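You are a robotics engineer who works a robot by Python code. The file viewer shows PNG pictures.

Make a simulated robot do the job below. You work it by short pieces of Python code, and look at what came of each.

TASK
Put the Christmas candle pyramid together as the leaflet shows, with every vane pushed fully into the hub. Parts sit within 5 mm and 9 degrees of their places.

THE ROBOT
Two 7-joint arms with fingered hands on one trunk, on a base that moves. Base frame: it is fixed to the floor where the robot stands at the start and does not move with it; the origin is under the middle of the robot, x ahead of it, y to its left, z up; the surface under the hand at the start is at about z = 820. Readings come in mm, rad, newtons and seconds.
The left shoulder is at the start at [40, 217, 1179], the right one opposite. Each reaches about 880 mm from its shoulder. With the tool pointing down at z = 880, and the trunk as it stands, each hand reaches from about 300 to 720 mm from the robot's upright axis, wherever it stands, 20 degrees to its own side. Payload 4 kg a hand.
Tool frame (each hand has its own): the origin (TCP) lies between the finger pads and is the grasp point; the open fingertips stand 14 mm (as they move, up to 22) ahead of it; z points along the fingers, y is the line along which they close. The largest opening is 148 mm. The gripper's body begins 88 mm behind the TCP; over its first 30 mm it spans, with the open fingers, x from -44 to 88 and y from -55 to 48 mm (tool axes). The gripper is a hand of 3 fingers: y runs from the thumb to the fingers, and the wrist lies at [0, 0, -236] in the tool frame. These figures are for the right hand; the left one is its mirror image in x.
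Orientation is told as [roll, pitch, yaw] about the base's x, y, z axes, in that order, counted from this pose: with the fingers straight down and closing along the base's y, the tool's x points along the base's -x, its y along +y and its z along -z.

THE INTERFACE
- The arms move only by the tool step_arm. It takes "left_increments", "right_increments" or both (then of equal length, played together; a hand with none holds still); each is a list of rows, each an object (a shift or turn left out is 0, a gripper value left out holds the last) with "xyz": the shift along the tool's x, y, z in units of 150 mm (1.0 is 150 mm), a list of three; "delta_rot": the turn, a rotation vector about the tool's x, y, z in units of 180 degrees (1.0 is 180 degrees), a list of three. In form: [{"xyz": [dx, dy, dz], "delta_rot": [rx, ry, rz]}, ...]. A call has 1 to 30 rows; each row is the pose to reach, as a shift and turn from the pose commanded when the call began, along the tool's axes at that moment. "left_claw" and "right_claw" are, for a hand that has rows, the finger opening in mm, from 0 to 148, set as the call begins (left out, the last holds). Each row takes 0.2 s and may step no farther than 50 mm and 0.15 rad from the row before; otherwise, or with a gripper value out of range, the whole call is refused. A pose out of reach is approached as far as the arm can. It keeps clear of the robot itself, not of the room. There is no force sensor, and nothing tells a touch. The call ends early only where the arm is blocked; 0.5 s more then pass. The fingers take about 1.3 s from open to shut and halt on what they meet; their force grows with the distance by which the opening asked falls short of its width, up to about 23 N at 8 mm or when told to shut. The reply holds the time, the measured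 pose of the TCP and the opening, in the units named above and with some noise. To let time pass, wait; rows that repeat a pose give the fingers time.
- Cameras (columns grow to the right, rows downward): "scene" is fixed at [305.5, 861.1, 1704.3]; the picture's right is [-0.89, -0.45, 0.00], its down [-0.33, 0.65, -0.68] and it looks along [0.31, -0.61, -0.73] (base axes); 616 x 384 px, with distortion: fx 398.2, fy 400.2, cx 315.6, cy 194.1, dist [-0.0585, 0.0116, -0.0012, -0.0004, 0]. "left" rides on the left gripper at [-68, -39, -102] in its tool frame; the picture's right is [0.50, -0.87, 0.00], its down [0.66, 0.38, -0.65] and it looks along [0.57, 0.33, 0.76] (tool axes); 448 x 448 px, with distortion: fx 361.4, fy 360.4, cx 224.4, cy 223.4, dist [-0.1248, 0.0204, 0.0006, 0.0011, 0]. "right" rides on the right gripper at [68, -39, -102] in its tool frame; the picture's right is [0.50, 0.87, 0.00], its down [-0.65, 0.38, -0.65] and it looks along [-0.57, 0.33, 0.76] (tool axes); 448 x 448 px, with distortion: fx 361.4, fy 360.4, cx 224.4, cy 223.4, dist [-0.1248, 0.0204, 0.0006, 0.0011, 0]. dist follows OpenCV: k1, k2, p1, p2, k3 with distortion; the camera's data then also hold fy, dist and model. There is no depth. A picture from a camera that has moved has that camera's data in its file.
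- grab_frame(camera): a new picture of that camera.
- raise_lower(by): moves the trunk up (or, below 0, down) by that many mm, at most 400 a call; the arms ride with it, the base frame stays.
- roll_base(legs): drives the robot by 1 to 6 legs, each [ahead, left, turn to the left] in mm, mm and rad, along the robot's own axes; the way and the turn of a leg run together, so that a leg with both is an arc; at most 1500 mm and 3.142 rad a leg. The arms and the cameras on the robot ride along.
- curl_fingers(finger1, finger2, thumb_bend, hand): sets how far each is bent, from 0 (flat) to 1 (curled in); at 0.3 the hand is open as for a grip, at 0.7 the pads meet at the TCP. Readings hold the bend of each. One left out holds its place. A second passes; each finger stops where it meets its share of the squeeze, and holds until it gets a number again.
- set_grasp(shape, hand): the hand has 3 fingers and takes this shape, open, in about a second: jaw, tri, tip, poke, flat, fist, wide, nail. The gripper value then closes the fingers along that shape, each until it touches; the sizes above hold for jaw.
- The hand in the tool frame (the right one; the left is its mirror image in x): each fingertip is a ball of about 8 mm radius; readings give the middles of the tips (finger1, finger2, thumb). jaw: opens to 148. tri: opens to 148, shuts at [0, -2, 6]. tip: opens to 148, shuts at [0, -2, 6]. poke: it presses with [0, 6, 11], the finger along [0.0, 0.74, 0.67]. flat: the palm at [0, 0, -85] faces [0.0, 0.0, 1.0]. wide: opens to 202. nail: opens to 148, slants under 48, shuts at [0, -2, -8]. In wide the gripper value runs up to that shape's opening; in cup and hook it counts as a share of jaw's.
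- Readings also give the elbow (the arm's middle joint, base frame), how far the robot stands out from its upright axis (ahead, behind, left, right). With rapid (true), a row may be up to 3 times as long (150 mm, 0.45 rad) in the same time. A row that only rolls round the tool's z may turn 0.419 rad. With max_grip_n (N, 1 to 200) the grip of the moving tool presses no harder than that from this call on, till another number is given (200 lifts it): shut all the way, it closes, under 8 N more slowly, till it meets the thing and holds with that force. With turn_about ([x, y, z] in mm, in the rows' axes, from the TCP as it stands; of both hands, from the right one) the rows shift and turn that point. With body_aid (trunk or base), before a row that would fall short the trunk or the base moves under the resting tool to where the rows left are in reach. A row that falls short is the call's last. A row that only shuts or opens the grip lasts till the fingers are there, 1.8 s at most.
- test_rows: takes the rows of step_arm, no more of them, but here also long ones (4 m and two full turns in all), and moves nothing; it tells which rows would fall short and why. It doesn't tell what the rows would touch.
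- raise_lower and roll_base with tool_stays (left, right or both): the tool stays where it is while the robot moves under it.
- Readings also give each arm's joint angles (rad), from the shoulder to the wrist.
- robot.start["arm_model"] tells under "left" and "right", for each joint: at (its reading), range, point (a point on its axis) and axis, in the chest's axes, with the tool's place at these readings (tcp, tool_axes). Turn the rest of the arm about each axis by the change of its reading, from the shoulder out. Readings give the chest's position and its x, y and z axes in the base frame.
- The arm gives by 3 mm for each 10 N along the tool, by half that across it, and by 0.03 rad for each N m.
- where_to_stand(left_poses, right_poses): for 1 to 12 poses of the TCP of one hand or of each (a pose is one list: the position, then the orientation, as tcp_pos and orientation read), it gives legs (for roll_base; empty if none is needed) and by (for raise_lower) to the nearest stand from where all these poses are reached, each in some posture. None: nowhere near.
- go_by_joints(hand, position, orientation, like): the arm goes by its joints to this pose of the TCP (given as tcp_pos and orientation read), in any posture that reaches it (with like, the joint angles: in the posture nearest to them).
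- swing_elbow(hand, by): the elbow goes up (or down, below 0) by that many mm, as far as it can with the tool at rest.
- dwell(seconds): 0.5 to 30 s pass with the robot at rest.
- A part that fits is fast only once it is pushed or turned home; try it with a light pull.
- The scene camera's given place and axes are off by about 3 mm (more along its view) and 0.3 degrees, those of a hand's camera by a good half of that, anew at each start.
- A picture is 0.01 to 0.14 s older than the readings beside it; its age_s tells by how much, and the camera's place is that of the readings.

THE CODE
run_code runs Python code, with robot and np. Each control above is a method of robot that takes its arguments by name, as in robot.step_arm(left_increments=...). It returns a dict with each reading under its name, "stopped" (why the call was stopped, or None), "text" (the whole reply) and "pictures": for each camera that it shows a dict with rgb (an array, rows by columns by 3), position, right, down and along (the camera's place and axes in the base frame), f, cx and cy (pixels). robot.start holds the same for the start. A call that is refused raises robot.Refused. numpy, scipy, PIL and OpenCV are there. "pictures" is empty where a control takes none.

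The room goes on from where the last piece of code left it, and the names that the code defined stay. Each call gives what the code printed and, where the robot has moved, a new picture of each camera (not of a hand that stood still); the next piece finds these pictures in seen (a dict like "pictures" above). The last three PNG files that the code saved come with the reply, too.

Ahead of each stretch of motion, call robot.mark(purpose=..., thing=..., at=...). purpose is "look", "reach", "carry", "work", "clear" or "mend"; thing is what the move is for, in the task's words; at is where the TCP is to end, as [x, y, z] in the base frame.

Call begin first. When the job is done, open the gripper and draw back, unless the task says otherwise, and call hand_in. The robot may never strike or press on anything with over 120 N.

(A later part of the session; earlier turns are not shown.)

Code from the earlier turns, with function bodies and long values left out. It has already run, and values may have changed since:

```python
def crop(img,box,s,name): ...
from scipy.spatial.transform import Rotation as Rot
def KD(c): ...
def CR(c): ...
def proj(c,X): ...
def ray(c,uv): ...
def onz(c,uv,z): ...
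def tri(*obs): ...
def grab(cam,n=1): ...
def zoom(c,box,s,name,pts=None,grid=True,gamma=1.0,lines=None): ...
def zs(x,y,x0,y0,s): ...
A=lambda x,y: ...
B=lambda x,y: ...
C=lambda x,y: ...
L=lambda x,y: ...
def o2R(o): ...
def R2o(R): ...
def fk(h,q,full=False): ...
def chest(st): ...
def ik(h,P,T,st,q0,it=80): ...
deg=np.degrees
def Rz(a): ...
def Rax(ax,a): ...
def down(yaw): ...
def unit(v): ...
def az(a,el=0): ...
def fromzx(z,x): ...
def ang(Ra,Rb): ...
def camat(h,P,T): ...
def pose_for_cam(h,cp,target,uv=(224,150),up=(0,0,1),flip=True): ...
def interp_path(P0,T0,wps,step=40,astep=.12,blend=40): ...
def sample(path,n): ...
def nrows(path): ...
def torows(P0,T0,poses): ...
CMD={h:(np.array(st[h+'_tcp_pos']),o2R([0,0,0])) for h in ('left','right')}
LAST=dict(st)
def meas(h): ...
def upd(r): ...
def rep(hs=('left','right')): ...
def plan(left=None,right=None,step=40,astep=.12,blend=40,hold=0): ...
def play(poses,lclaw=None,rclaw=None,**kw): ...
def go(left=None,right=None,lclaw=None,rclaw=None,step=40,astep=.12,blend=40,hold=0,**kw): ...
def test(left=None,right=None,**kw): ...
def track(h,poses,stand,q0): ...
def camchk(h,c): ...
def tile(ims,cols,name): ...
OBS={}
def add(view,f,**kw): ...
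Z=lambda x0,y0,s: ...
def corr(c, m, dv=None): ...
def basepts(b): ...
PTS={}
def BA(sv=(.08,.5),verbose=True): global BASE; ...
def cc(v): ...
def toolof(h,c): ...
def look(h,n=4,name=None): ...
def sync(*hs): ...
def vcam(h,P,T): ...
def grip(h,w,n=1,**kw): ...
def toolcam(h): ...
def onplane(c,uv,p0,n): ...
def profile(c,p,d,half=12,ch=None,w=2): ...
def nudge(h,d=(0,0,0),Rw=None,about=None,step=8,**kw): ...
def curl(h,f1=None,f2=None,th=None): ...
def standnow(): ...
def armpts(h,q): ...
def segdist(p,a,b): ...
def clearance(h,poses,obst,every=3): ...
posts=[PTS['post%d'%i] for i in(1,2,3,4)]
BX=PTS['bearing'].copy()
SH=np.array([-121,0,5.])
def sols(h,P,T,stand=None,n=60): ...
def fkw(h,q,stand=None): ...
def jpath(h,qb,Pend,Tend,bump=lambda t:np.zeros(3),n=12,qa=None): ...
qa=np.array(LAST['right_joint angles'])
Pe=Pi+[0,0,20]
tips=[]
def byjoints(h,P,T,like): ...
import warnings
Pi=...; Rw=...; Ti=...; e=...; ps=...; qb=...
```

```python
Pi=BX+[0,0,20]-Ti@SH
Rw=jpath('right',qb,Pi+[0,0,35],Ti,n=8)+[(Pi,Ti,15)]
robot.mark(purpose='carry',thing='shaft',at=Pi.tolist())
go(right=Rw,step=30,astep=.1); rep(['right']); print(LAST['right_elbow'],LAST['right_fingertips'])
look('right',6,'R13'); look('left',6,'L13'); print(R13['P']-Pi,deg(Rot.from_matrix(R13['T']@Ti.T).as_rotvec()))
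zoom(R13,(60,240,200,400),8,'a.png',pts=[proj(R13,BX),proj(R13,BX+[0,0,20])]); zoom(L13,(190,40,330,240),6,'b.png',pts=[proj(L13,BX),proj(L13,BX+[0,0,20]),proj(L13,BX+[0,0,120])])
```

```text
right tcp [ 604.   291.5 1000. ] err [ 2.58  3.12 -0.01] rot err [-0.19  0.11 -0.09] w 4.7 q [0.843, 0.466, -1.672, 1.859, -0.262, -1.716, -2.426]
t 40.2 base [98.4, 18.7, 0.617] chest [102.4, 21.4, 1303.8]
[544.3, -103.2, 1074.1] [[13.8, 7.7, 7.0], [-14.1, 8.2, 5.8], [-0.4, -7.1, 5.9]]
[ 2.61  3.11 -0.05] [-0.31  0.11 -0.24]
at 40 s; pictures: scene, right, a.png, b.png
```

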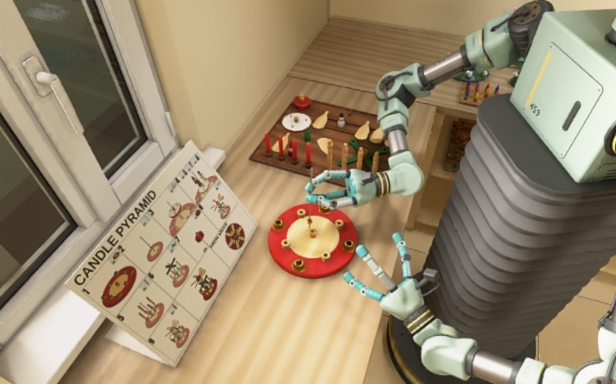

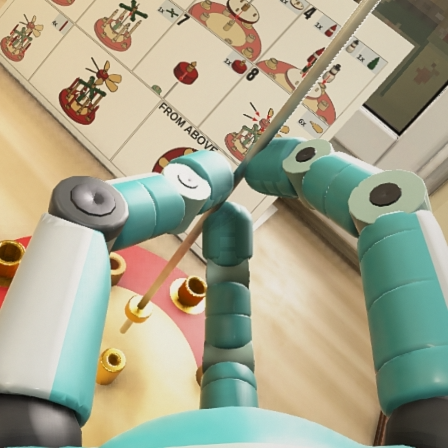

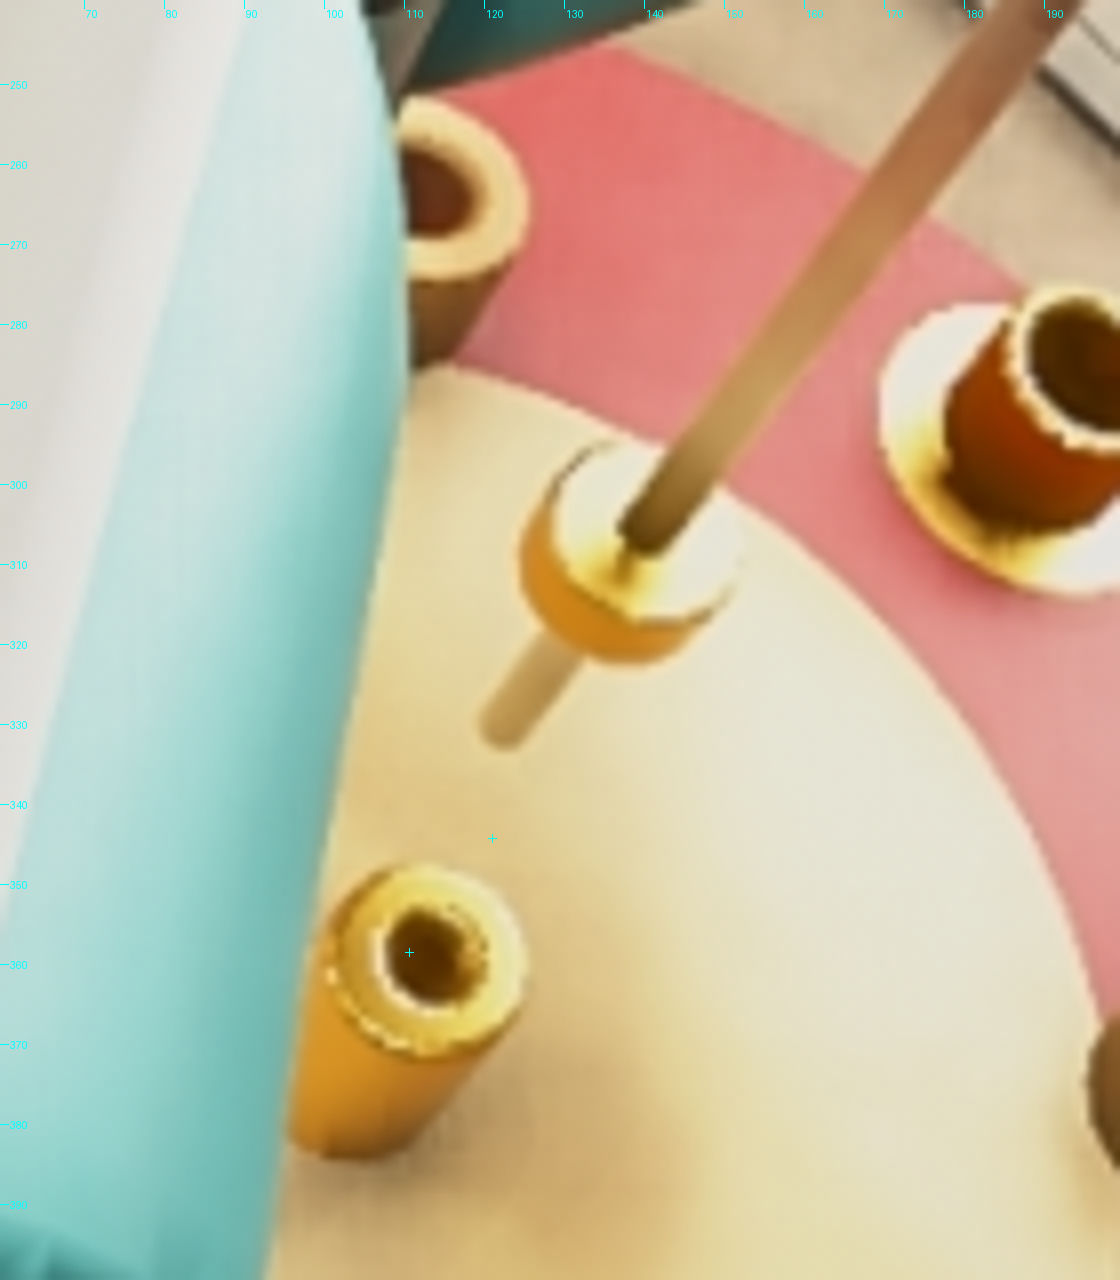

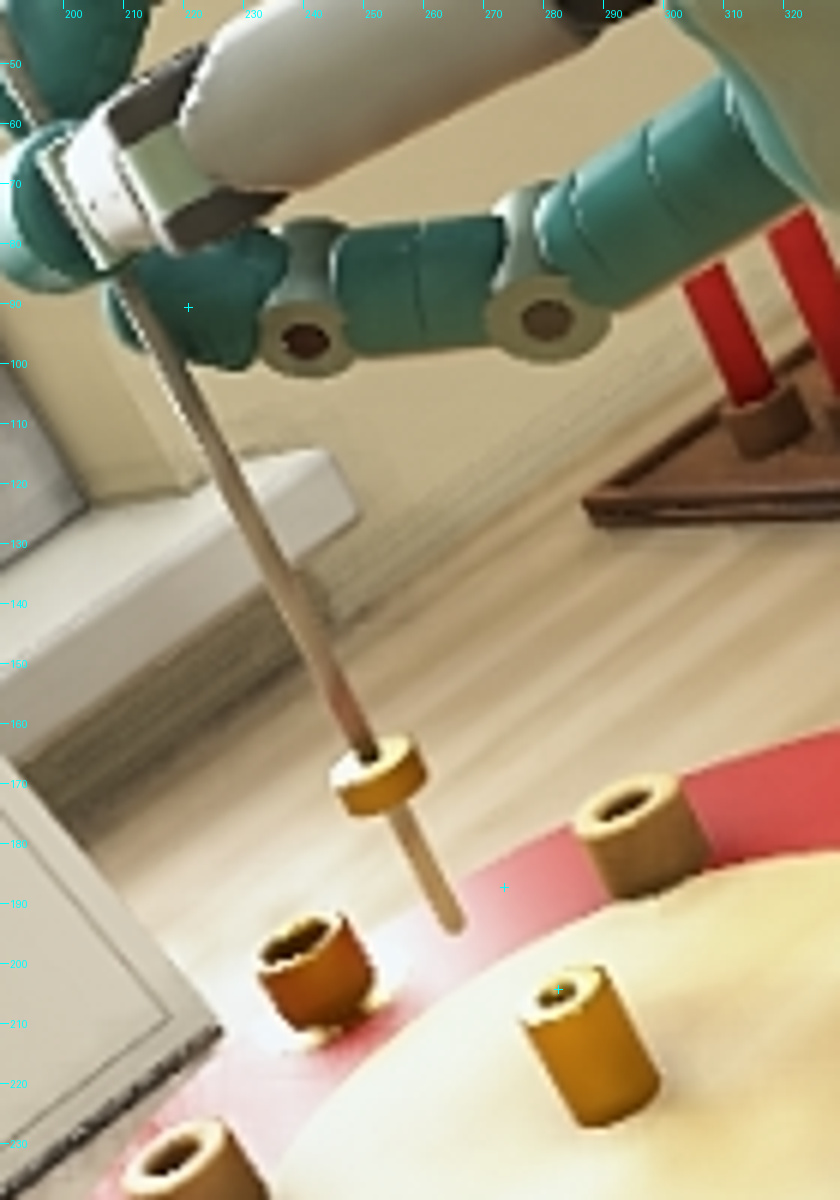

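```python
zr=Z(60,240,8); zl=Z(190,40,6)
add('R13',zr,bearing=(427,961),cs_b=(1082,367),ps_c=(437,192))
add('L13',zl,bearing=(561,994),ps_b=(625,805),cs_b=(299,941),ps_c=(173,1160))
BA()
R13c,L13c=cc('R13'),cc('L13')
def line2(c1,a1,b1,c2,a2,b2):
    n1=np.cross(ray(c1,a1),ray(c1,b1)); n2=np.cross(ray(c2,a2),ray(c2,b2)); d=unit(np.cross(n1,n2)); return d*np.sign(d[2])
bx,e=tri((R13c,zr(427,961)),(L13c,zl(561,994))); print('bearing',bx,e,PTS['bearing'])
tip,e=tri((R13c,zr(503,727)),(L13c,zl(455,929))); print('tip',tip,e,tip-bx)
col,e=tri((R13c,zr(645,533)),(L13c,zl(372,760))); print('collar top',col,e)
d=line2(R13c,zr(503,727),zr(1037,15),L13c,zl(455,929),zl(170,375)); print('dir',d,deg(np.arccos(d[2])))
print('in tool',R13['T'].T@(tip-R13['P']),R13['T'].T@(tip+d*121-R13['P']))
```

```text
scene [ 0.32  0.12  0.21 -0.56  1.92  5.65] +- [0.11 0.11 0.12 2.41 2.27 2.83]
right [ 0.2   0.06 -0.19 -1.07  0.89 -2.6 ] +- [0.11 0.11 0.1  0.76 0.79 0.81]
left [-0.04 -0.12  0.02 -0.19  1.08  1.41] +- [0.11 0.11 0.1  0.9  1.12 1.08]
base [605.85 291.15   6.86  78.24 100.04 858.87 852.73 852.84] +- [0.76 0.68 0.11 0.23 0.29 1.08 1.06 1.07]
S0 rms 0.21 dv None []
R0 rms 0.25 dv [ 0.06 -0.04  0.01  0.38  0.23  0.39] [('v3b', [1.0, 0.4])]
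R1 rms 0.21 dv [-0.04 -0.01 -0.01 -0.11 -0.3   0.01] []
R2 rms 0.17 dv [ 0.01 -0.02 -0.01 -0.08  0.03 -0.27] []
L2 rms 0.17 dv [-0.01  0.03 -0.01 -0.11  0.14 -0.23] []
R3 rms 0.18 dv [-0.01  0.    0.    0.04 -0.2  -0.08] []
R13 rms 1.1 dv [ 0.01  0.02 -0.   -0.25  0.17  0.11] [('cs_b', [1.1, 0.5]), ('ps_c', [-2.4, -0.1])]
L13 rms 0.2 dv [ 0.   -0.03 -0.01  0.14 -0.09  0.15] []
bearing [605.72 291.05 858.91] [[-0.0, -0.1], [0.0, -0.0]] [605.85 291.15 858.87]
tip [613.02 299.34 875.71] [[0.0, 0.3], [-0.2, 0.0]] [ 7.3   8.28 16.8 ]
collar top [611.42 298.29 907.4 ] [[0.0, 0.3], [-0.2, -0.0]]
dir [-0.02 -0.03  1.  ] 1.8610965717396404
in tool [-124.19   -0.64   12.54] [-3.28  0.93  8.21]
at 40 s; pictures: none, as the robot has not moved
```

```python
del OBS[('R13','ps_c')]
def rotto(a,b=(0,0,1)):
    a=unit(a);b=unit(b);v=np.cross(a,b);s=np.linalg.norm(v)
    return np.eye(3) if s<1e-9 else Rot.from_rotvec(v/s*np.arctan2(s,a@b)).as_matrix()
sync('right')
nudge('right',bx+[0,0,3.5]-tip,rotto(d),about=tip,step=7)
look('right',6,'R14'); look('left',6,'L14'); print(R14['P']-CMD['right'][0])
tile([zoom(R14,(90,295,160,365),10,None),zoom(L14,(245,160,315,230),10,None,pts=[proj(L14,bx+[0,0,h]) for h in (0,35)])],2,'a.png')
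zoom(L14,(190,40,330,240),4,'b.png',pts=[proj(L14,bx+[0,0,h]) for h in (0,35,70,105)])
```

```text
right true [604.02 291.49 999.96] -cmd [ 2.61  3.11 -0.05] [-0.31  0.11 -0.24]
[-1.36 -2.63 -1.74]
at 41 s; pictures: scene, right, a.png, b.png
```

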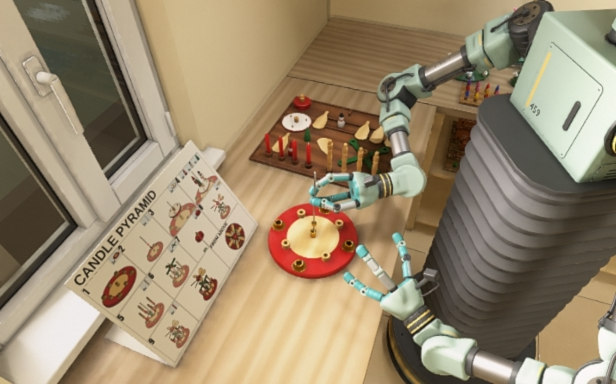

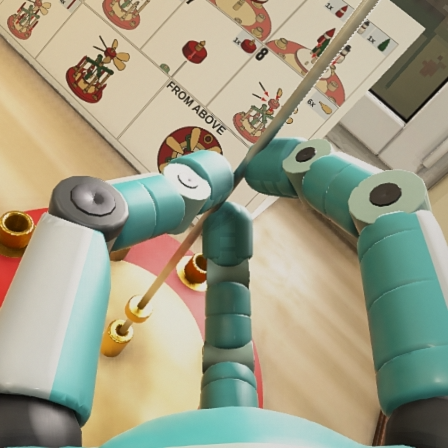

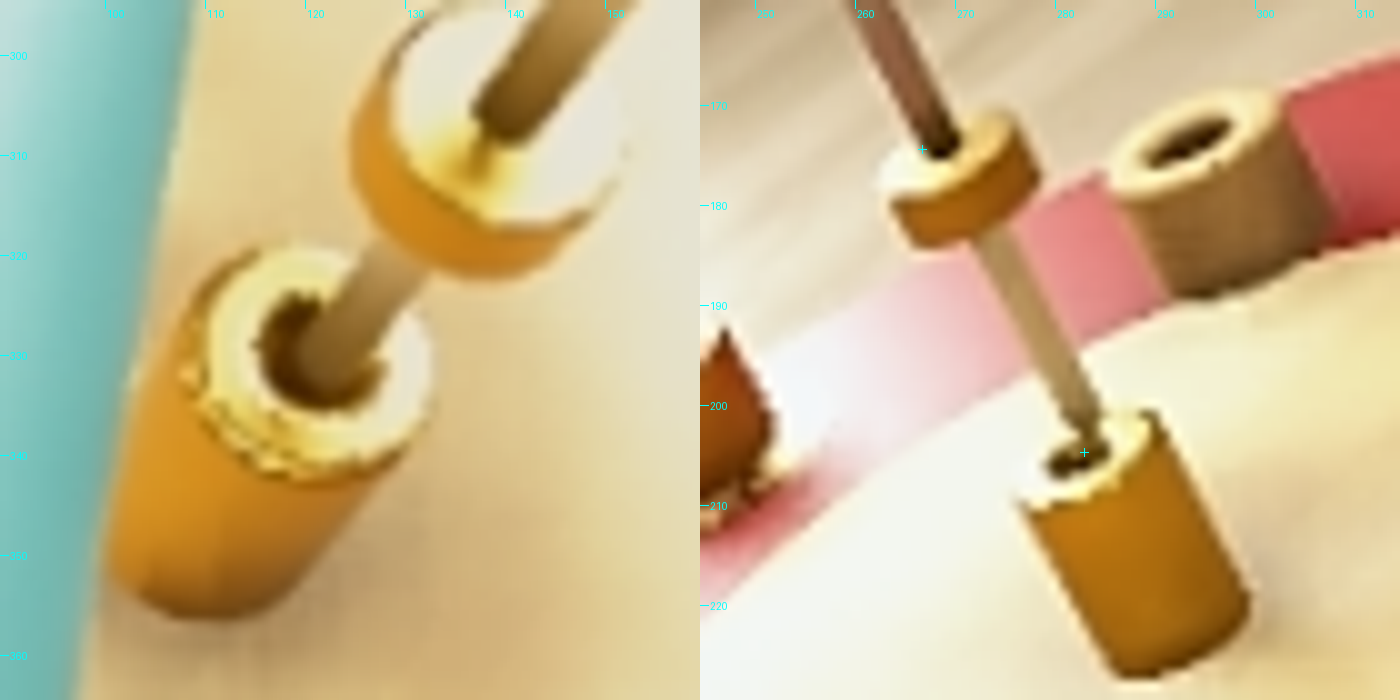

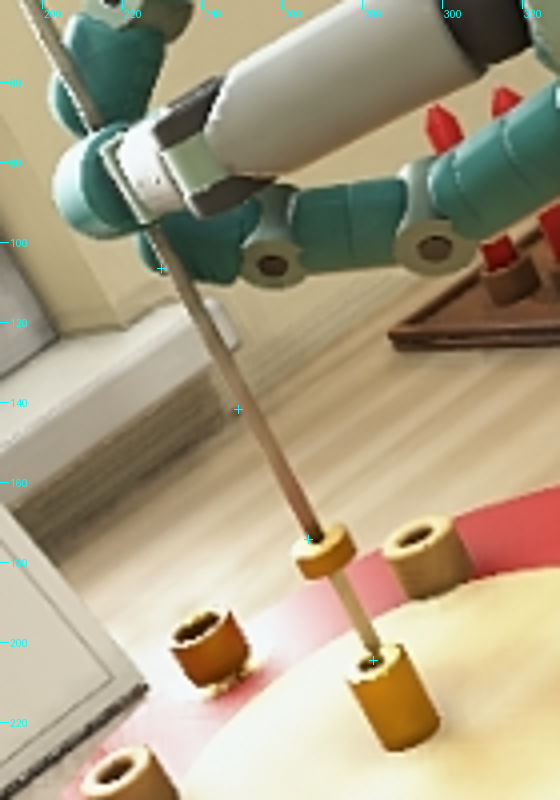

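```python
zr=Z(90,295,10); zl=Z(245,160,10)
bx,e=tri((R14,zr(319,358)),(L14,zl(381,461))); print('bearing',bx,e)
tip,e=tri((R14,(122.4,330.4)),(L14,zl(386,430))); print('tip',tip,e,tip-bx)
d=line2(R14,(122.4,330.4),Z(60,240,8)(1037,15),L14,zl(386,430),Z(190,40,4)(27,10)); print('dir',d*1000)
sync('right')
dd=bx-tip; dd[2]=0
nudge('right',dd+[0,0,-.5],step=3)
look('right',6,'R15'); look('left',6,'L15'); print(R15['P']-CMD['right'][0])
tile([zoom(R15,(90,295,160,365),10,None),zoom(L15,(245,160,315,230),10,None,pts=[proj(L15,bx+[0,0,h]) for h in (0,35)])],2,'a.png')
```

```text
bearing [607.43 290.34 856.89] [[0.0, -1.6], [1.0, -0.0]]
tip [605.87 289.13 860.2 ] [[0.0, -1.2], [0.8, -0.0]] [-1.55 -1.21  3.31]
dir [ -6.15  -1.09 999.98]
right true [597.51 284.   985.23] -cmd [-1.36 -2.63 -1.74] [ 0.02 -0.14 -0.01]
[-1.46  1.73  0.96]
at 42 s; pictures: scene, a.png
```

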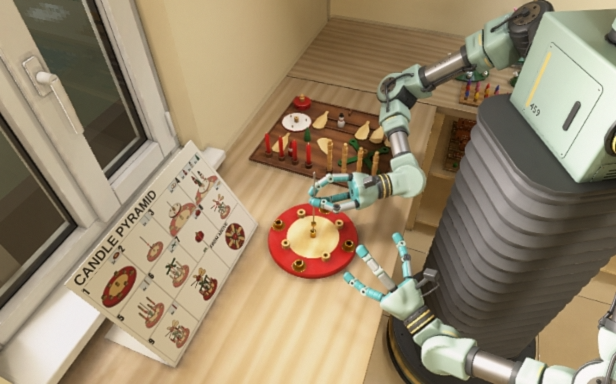

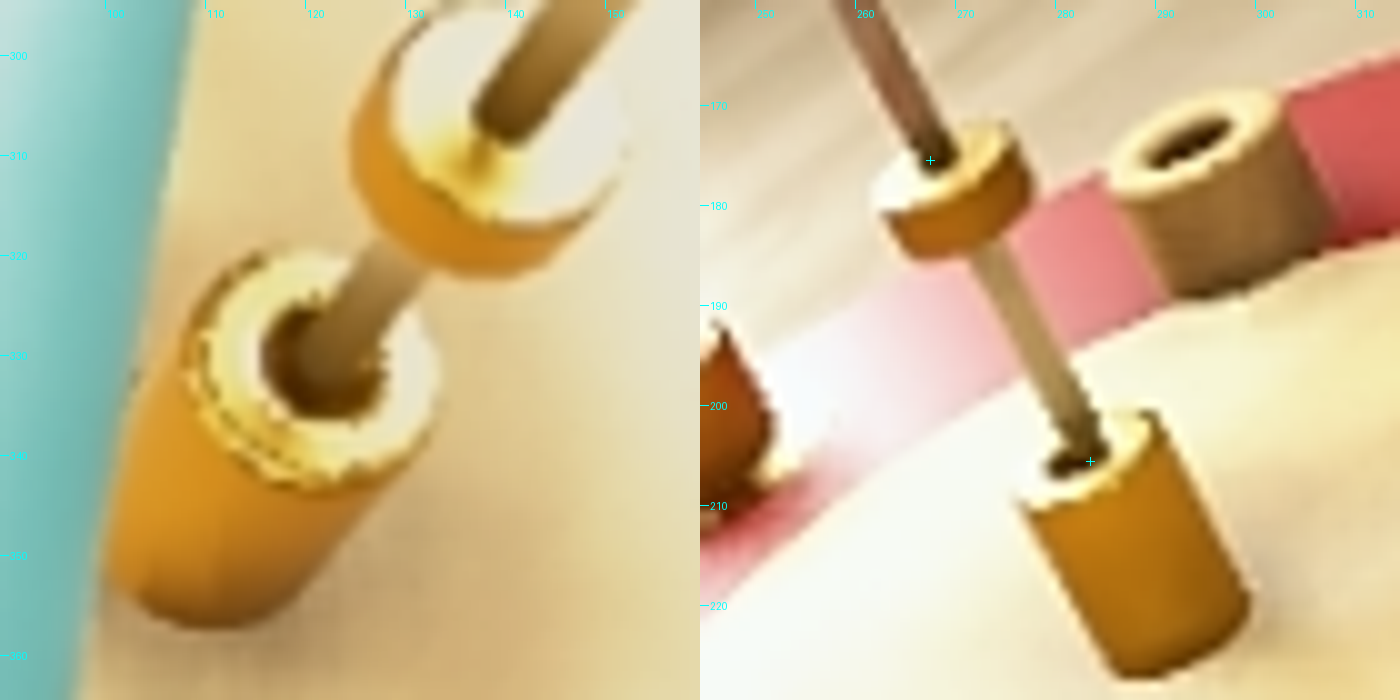

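```python
SAMP={'left':[],'right':[]}
def addsample(h,P,T): SAMP[h].append((CMD[h][0].copy(),CMD[h][1].copy(),np.array(P),T))
def refit(h,verbose=False):
    S=SAMP[h]
    if not S: return
    c=CMD[h][0]; A_=[];b_=[]
    for i,(Pc,Tc,Pm,Tm) in enumerate(S[-60:]):
        d=Pc-c; K=np.array([[0,d[2],-d[1]],[-d[2],0,d[0]],[d[1],-d[0],0]])
        A_.append(np.c_[K,np.eye(3)]/1.0); b_.append((Pm-Pc)/1.0)
        A_.append(np.c_[np.eye(3),np.zeros((3,3))]/.002); b_.append(Rot.from_matrix(Tm@Tc.T).as_rotvec()/.002)
    x=np.linalg.lstsq(np.vstack(A_),np.concatenate(b_),rcond=None)[0]; Rg=Rot.from_rotvec(x[:3]).as_matrix()
    f=lambda P:c+Rg@(P-c)+x[3:]
    SAMP[h]=[(f(Pc),Rg@Tc,Pm,Tm) for Pc,Tc,Pm,Tm in S]; CMD[h]=(f(CMD[h][0]),Rg@CMD[h][1])
    if verbose: print(h,'refit',len(S),deg(x[:3]),x[3:])
def note_pose(h,verbose=False):
    """free-air sample of where the hand really is, to keep my record of the commanded pose true"""
    P,T=toolof(h,grab(h,1)); 
    if verbose: print(h,'cam-cmd',P-CMD[h][0],deg(Rot.from_matrix(T@CMD[h][1].T).as_rotvec()),'read-cmd',meas(h)[0]-CMD[h][0])
    addsample(h,P,T); addsample(h,*meas(h)); refit(h)
zr=Z(90,295,10); zl=Z(245,160,10)
bx,e=tri((R15,zr(321,365)),(L15,zl(381,461))); print('bearing',bx,e)
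tip,e=tri((R15,(122.4,330.4)),(L15,zl(383,440))); print('tip',tip,e,tip-bx)
dd=bx-tip; dd[2]=0
P,T=CMD['right']
go(right=[(P+dd,T,2),(P+dd+[0,0,-12],T,4)],blend=.5)
look('right',6,'R16'); look('left',6,'L16'); print(R16['P']-CMD['right'][0],LAST['right_fingertips'])
tile([zoom(R16,(90,280,170,360),8,None),zoom(L16,(240,160,320,240),8,None)],2,'a.png')
```

```text
bearing [606.07 291.7  858.25] [[-0.0, 0.2], [-0.1, 0.0]]
tip [605.22 291.07 860.56] [[-0.0, 0.6], [-0.4, 0.0]] [-0.85 -0.64  2.3 ]
[-0.82  4.45  0.16] [[13.8, 7.7, 7.0], [-14.1, 8.2, 5.8], [-0.4, -7.1, 5.9]]
at 44 s; pictures: scene, right, a.png
```

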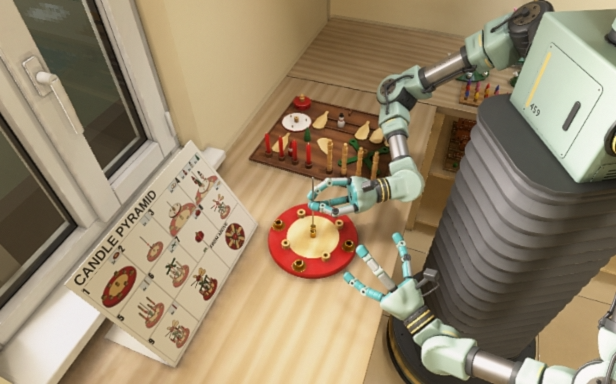

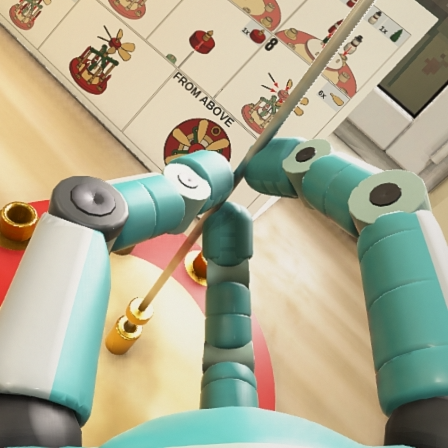

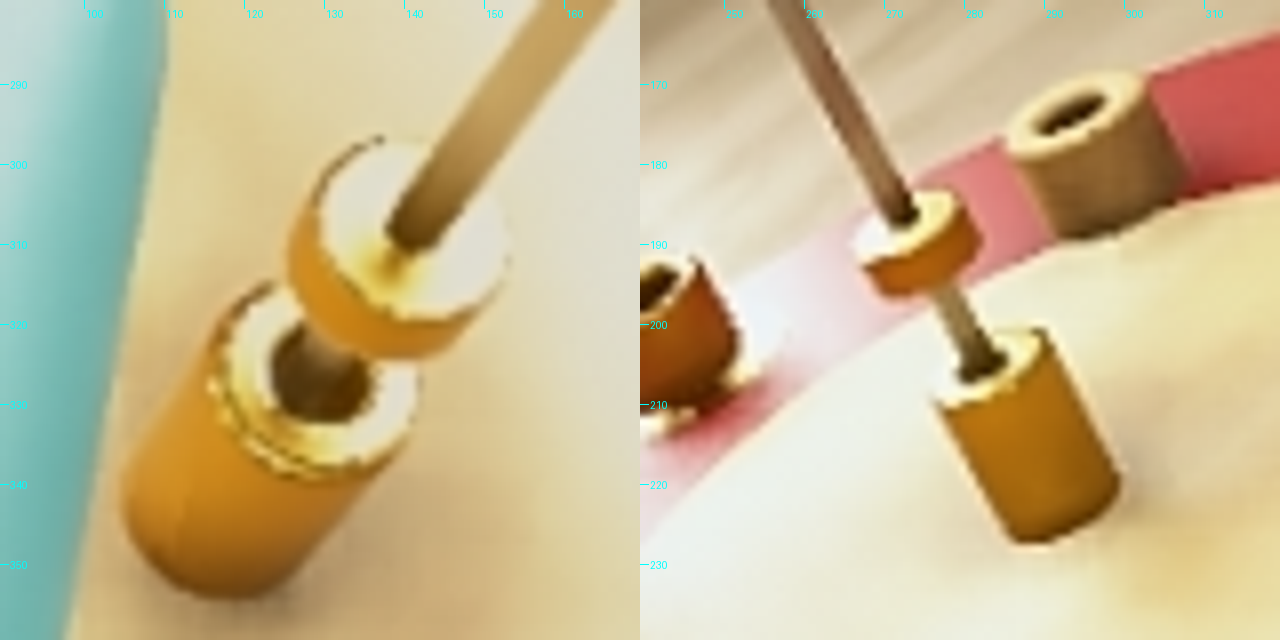

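```python
d=line2(R16,Z(90,280,8)(415,229),Z(90,280,8)(583,0),L16,Z(240,160,8)(343,363),Z(240,160,8)(146,0)); print('dir',d*1000)
nudge('right',[-.5,-1.0,-11],step=4)
look('right',6,'R17'); look('left',6,'L17'); print(R17['P']-CMD['right'][0],meas('right')[0]-CMD['right'][0],LAST['right_fingertips'])
tile([zoom(R17,(90,280,170,360),8,None),zoom(L17,(240,160,320,240),8,None)],2,'a.png')
```

```text
dir [-10.07   6.71 999.93]
[0.19 2.17 1.2 ] [-0.81  3.06 -1.03] [[13.8, 7.7, 7.0], [-14.1, 8.2, 5.8], [-0.4, -7.1, 5.9]]
at 45 s; pictures: scene, right, a.png
```

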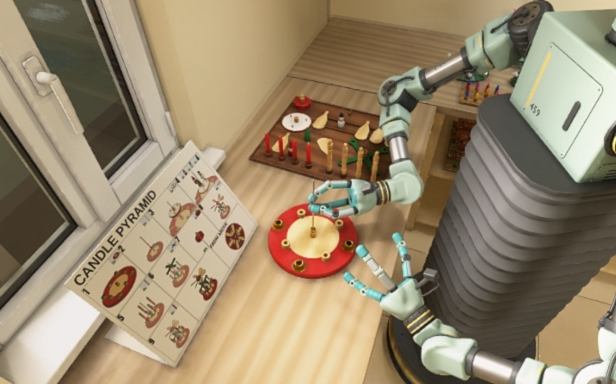

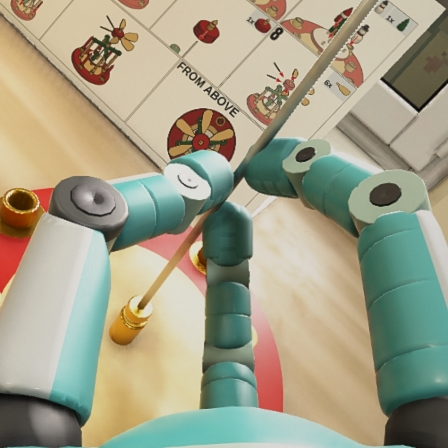

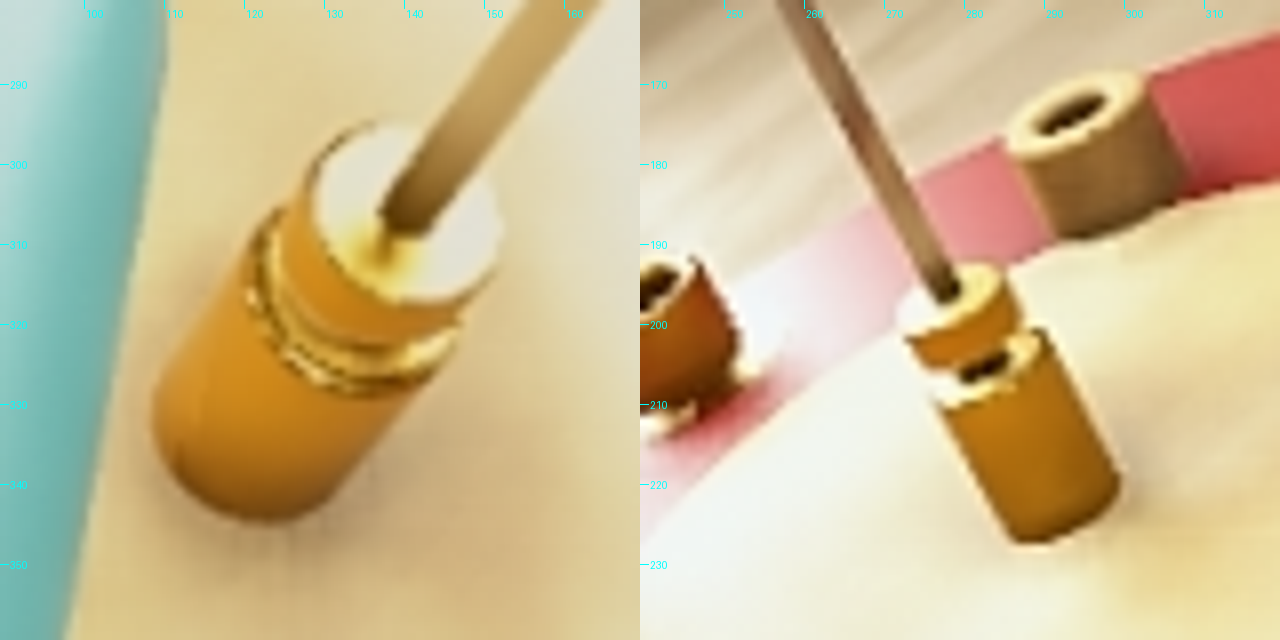

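```python
nudge('right',[0,0,-4],step=2.5)
look('right',6,'R18'); look('left',6,'L18'); print(R18['P']-CMD['right'][0],meas('right')[0]-CMD['right'][0],LAST['right_fingertips'])
tile([zoom(R18,(90,280,170,360),8,None),zoom(L18,(240,160,320,240),8,None)],2,'a.png')
```

```text
[-1.27  2.8   3.76] [-1.61  1.96  2.87] [[12.8, 8.8, 6.9], [-14.1, 8.2, 5.8], [-0.4, -7.1, 5.9]]
at 46 s; pictures: scene, a.png
```

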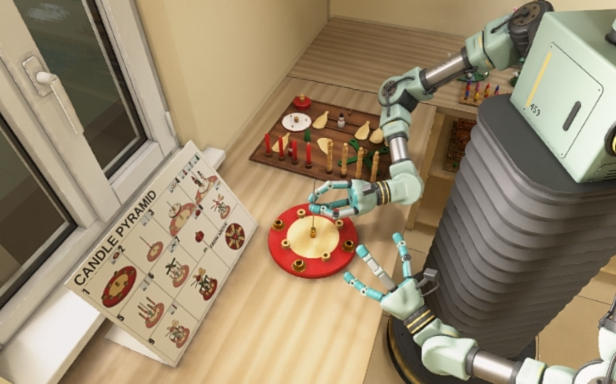

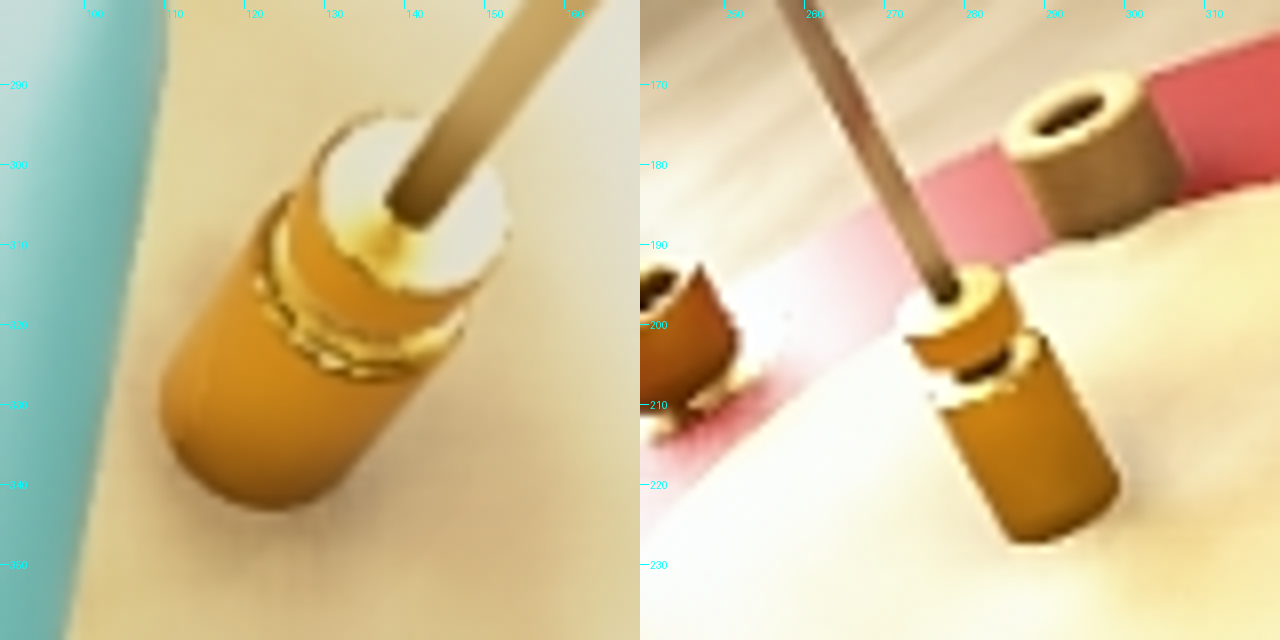

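```python
P,T=CMD['right']
robot.mark(purpose='clear',thing='shaft',at=(P-70*T[:,2]+[0,0,120]).tolist())
go(right=[(P+[0,0,3],T)],step=3)
grip('right',70)
P,T=CMD['right']
go(right=[(P-45*T[:,2]+[0,0,8],T,15),(P-60*T[:,2]+[15,-30,125],T,35)],blend=20); rep(['right'])
note_pose('right',True); note_pose('left',True)
look('right',4,'R19'); look('left',6,'L19')
zoom(L19,(170,0,330,240),5,'a.png',pts=[proj(L19,PTS['bearing']+[0,0,h]) for h in (0,50,100,150,193)])
```

```text
right width 69.3 [[37.6, 21.4, 6.1], [-37.6, 21.8, 6.6], [0.2, -41.8, 5.6]] [0.51, 0.51, 0.51] t 47.7
right tcp [ 569.2  218.4 1088.3] err [0.9  1.89 0.56] rot err [-0.1   0.08 -0.01] w 69.6 q [0.829, 0.625, -1.574, 2.342, -0.07, -1.962, -2.609]
t 49.8 base [98.4, 18.7, 0.617] chest [100.8, 20.9, 1302.9]
right cam-cmd [1.15 2.45 0.69] [-0.11  0.13  0.  ] read-cmd [0.9  1.89 0.56]
left cam-cmd [-0.56  0.76  0.2 ] [-0.02 -0.14  0.08] read-cmd [-0.04  1.09  0.48]
at 50 s; pictures: scene, right, a.png
```

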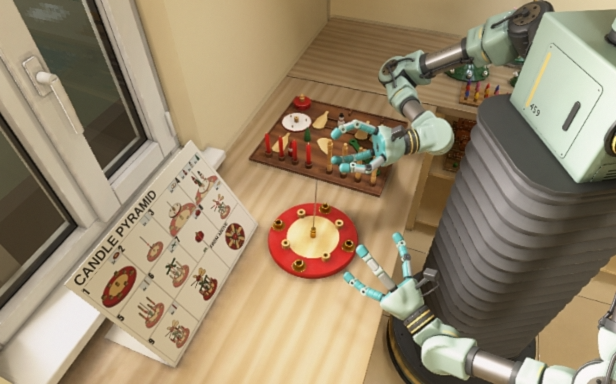

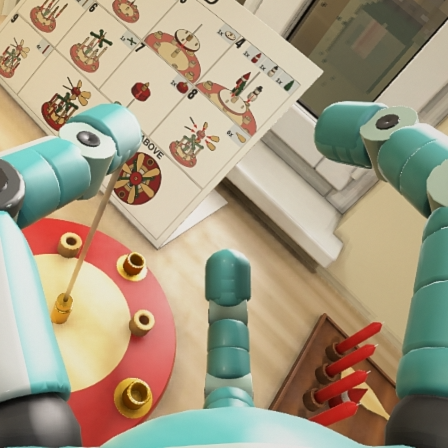

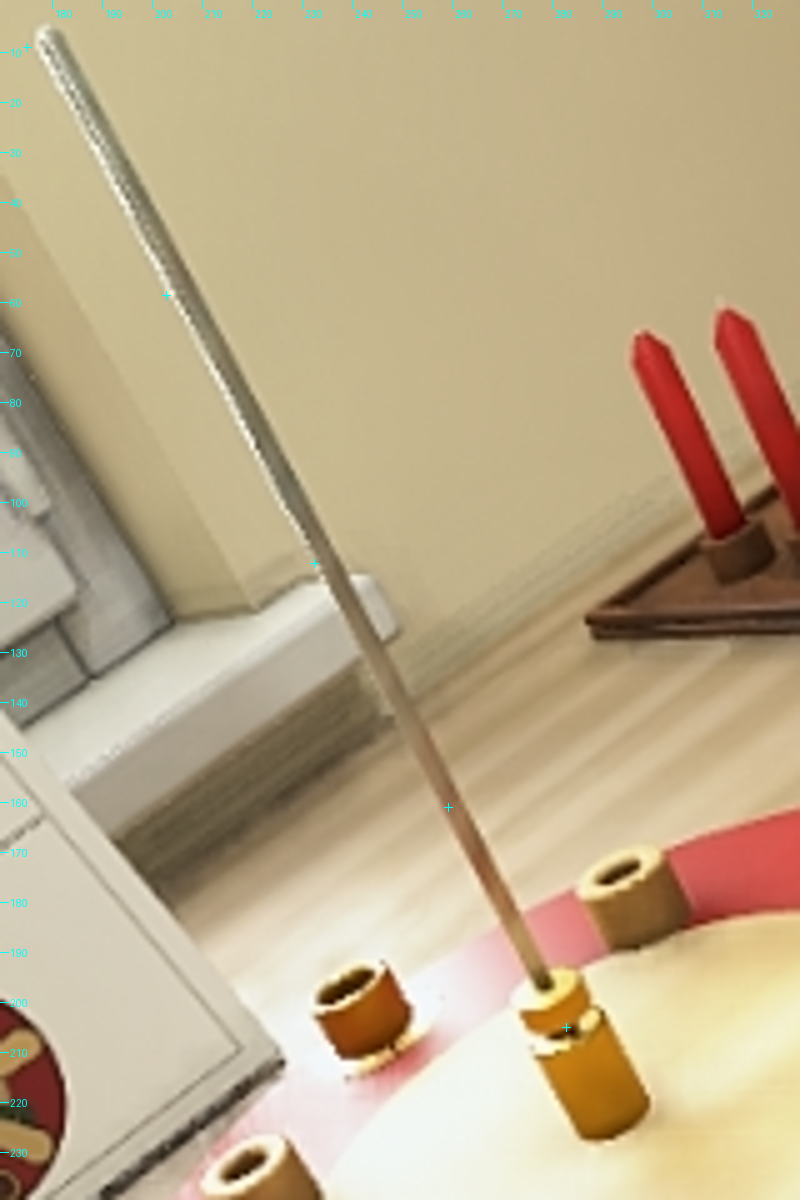

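```python
robot.mark(purpose='reach',thing='turntable disc',at=[890,-130,852])
r=upd(robot.roll_base(legs=[[-22,-52,0.168]],tool_stays='left'))
def reset_pose(h):
    SAMP[h]=[]; CMD[h]=meas(h); note_pose(h)
reset_pose('right'); reset_pose('left'); rep()
DISC=PTS['disc'].copy(); print(DISC)
for yaw in (40,70,100):
    Rw=[([720,110,1100],fromzx(az(40,-40),[0,0,1])),(DISC+[-10,5,110],down(yaw))]
    print('yaw',yaw); test(right=Rw,blend=80); ps=plan(right=Rw,blend=80); clearance('right',ps['right'],posts,5)
```

```text
left tcp [424.1 366.2 965.8] err [ 0.77  0.38 -0.17] rot err [ 0.02 -0.01 -0.02] w 147.8 q [0.7, 0.665, -1.386, 1.281, -2.581, -1.072, -0.665]
right tcp [ 545.2  240.6 1088.6] err [ 0.02 -0.54 -0.26] rot err [ 0.06 -0.03  0.01] w 69.6 q [0.827, 0.625, -1.574, 2.344, -0.072, -1.965, -2.609]
t 52.2 base [115.1, -37.3, 0.791] chest [118.3, -35.2, 1303.4]
[ 889.83 -130.15  851.5 ]
yaw 40
34 rows: right hand would fall short: row 8, 9, 10, 11, 12, 13, 14, 15, 16, 17, 18, 19, 20, 21, 22, 23, 24, 25, 26, 27, 28, 29, 30 (row 8: joint 3, 7 at its end (1 is at the shoulder); short by 4.0 mm and 0.035 rad; another posture of the arm reaches the last pose; with body_aid the robot looks for a place from which the rows are in reach)
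right fingertips at the last pose, as now bent (base frame): [[838.0, -133.0, 955.0], [894.0, -84.0, 955.0], [908.0, -158.0, 955.0]]
0 q [ 0.84  0.66 -1.55  2.35 -0.01 -1.95 -2.61] err 0.0 elbow [ 600. -140. 1100.] wrist [ 401.   56. 1107.] clr 167
5 q [ 1.12  1.14 -1.31  2.35  0.9  -1.6  -2.87] err 0.0 elbow [ 640. -271. 1234.] wrist [ 557.   -4. 1233.] clr 195
10 q [ 1.96  1.17 -2.54  2.21  0.32 -0.9  -2.97] err 38.4 elbow [ 641. -284. 1342.] wrist [ 610.  -54. 1187.] clr 147
15 q [ 2.16  1.38 -2.53  1.83 -1.52  0.53 -2.55] err 0.1 elbow [ 610. -352. 1332.] wrist [ 734. -125. 1226.] clr 194
20 q [ 2.12  1.33 -2.54  1.8  -1.67  0.68 -2.97] err 37.0 elbow [ 618. -337. 1338.] wrist [ 737. -114. 1220.] clr 181
25 q [ 1.93  1.24 -2.54  1.83 -2.17  0.66 -2.97] err 85.3 elbow [ 633. -306. 1329.] wrist [ 714.  -95. 1165.] clr 140
30 q [ 1.58  1.16 -2.54  1.48 -2.58  0.18 -2.97] err 99.4 elbow [ 645. -277. 1282.] wrist [ 755. -148. 1060.] clr 189
33 q [ 1.32  0.81 -2.54  0.06 -2.83 -1.79 -1.74] err 21.7 elbow [ 653. -162. 1216.] wrist [ 929. -175. 1179.] clr 309
yaw 70
30 rows: every row is in reach
right fingertips at the last pose, as now bent (base frame): [[847.0, -153.0, 955.0], [872.0, -83.0, 955.0], [920.0, -140.0, 955.0]]
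0 q [ 0.84  0.66 -1.55  2.35 -0.01 -1.95 -2.61] err 0.0 elbow [ 600. -140. 1100.] wrist [ 401.   56. 1107.] clr 167
5 q [ 1.12  1.14 -1.31  2.36  0.9  -1.6  -2.87] err 0.0 elbow [ 640. -270. 1233.] wrist [ 556.   -3. 1233.] clr 195
10 q [ 1.13  1.17 -1.28  2.23  1.14 -1.76 -2.45] err 0.0 elbow [ 638. -280. 1241.] wrist [ 599.   -4. 1239.] clr 180
15 q [ 1.12  1.18 -1.25  2.04  1.36 -1.86 -2.  ] err 0.0 elbow [ 638. -283. 1242.] wrist [ 652.   -4. 1234.] clr 172
20 q [ 1.12  1.19 -1.23  1.76  1.57 -1.82 -1.74] err 0.0 elbow [ 637. -287. 1244.] wrist [ 731.  -25. 1228.] clr 191
25 q [ 1.11  1.18 -1.2   1.36  1.8  -1.76 -1.62] err 0.0 elbow [ 637. -283. 1241.] wrist [ 823.  -76. 1214.] clr 238
29 q [ 1.11  1.13 -1.17  1.01  1.96 -1.75 -1.61] err 0.1 elbow [ 642. -267. 1234.] wrist [ 880. -125. 1197.] clr 278
yaw 100
26 rows: every row is in reach
right fingertips at the last pose, as now bent (base frame): [[866.0, -165.0, 955.0], [852.0, -92.0, 955.0], [922.0, -118.0, 955.0]]
0 q [ 0.84  0.66 -1.55  2.35 -0.01 -1.95 -2.61] err 0.0 elbow [ 600. -140. 1100.] wrist [ 401.   56. 1107.] clr 167
5 q [ 1.12  1.14 -1.31  2.35  0.9  -1.6  -2.87] err 0.0 elbow [ 640. -271. 1234.] wrist [ 557.   -4. 1233.] clr 195
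10 q [ 1.15  1.2  -1.28  2.18  1.21 -1.7  -2.54] err 0.0 elbow [ 637. -289. 1248.] wrist [ 617.  -10. 1244.] clr 180
15 q [ 1.15  1.23 -1.26  1.93  1.45 -1.72 -2.25] err 0.0 elbow [ 634. -298. 1252.] wrist [ 690.  -25. 1237.] clr 181
20 q [ 1.14  1.22 -1.25  1.53  1.72 -1.69 -2.13] err 0.0 elbow [ 634. -296. 1250.] wrist [ 790.  -65. 1222.] clr 221
25 q [ 1.14  1.13 -1.24  1.01  1.98 -1.72 -2.14] err 0.2 elbow [ 642. -267. 1239.] wrist [ 880. -125. 1197.] clr 278
25 q [ 1.14  1.13 -1.24  1.01  1.98 -1.72 -2.14] err 0.2 elbow [ 642. -267. 1239.] wrist [ 880. -125. 1197.] clr 278
at 52 s; pictures: scene, right
```

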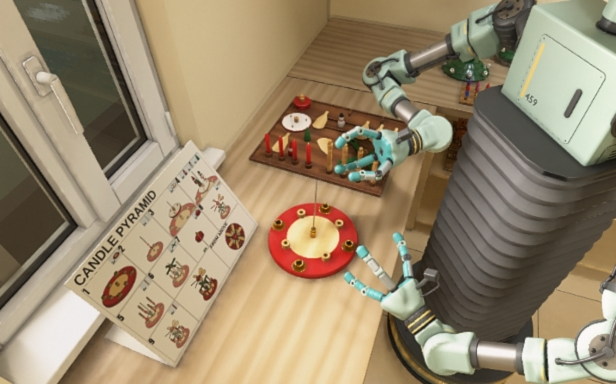

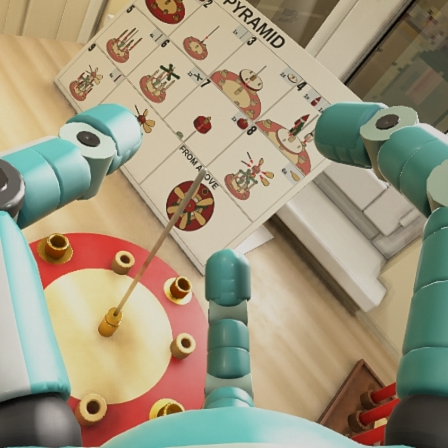

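```python
look('right',6,'R20'); look('left',6,'L20')
tile([zoom(R20,(40,150,230,430),4,None),zoom(L20,(160,0,350,280),4,None)],2,'a.png')
Pd=DISC+[-8,0,105]; Td=down(70)
qb,e,_=ik('right',Pd,Td,standnow(),[1.2,1.13,-1.3,1.01,1.96,-1.75,-1.61])
Rw=jpath('right',qb,Pd,Td,lambda t:np.array([0,0,35*np.interp(t,[0,.12,.6,1],[0,1,1,0])]))
test(right=Rw); ps=plan(right=Rw); print([P.round().tolist() for P,T in ps['right'][::2]])
```

```text
28 rows: every row is in reach
right fingertips at the last pose, as now bent (base frame): [[849.0, -158.0, 950.0], [874.0, -88.0, 950.0], [922.0, -145.0, 950.0]]
[[557.0, 240.0, 1084.0], [622.0, 228.0, 1056.0], [684.0, 199.0, 1021.0], [738.0, 160.0, 992.0], [780.0, 116.0, 972.0], [811.0, 72.0, 959.0], [834.0, 31.0, 952.0], [849.0, -8.0, 946.0], [859.0, -41.0, 941.0], [865.0, -68.0, 938.0], [869.0, -89.0, 938.0], [872.0, -106.0, 941.0], [876.0, -119.0, 947.0], [881.0, -129.0, 955.0]]
at 52 s; pictures: scene, a.png
```

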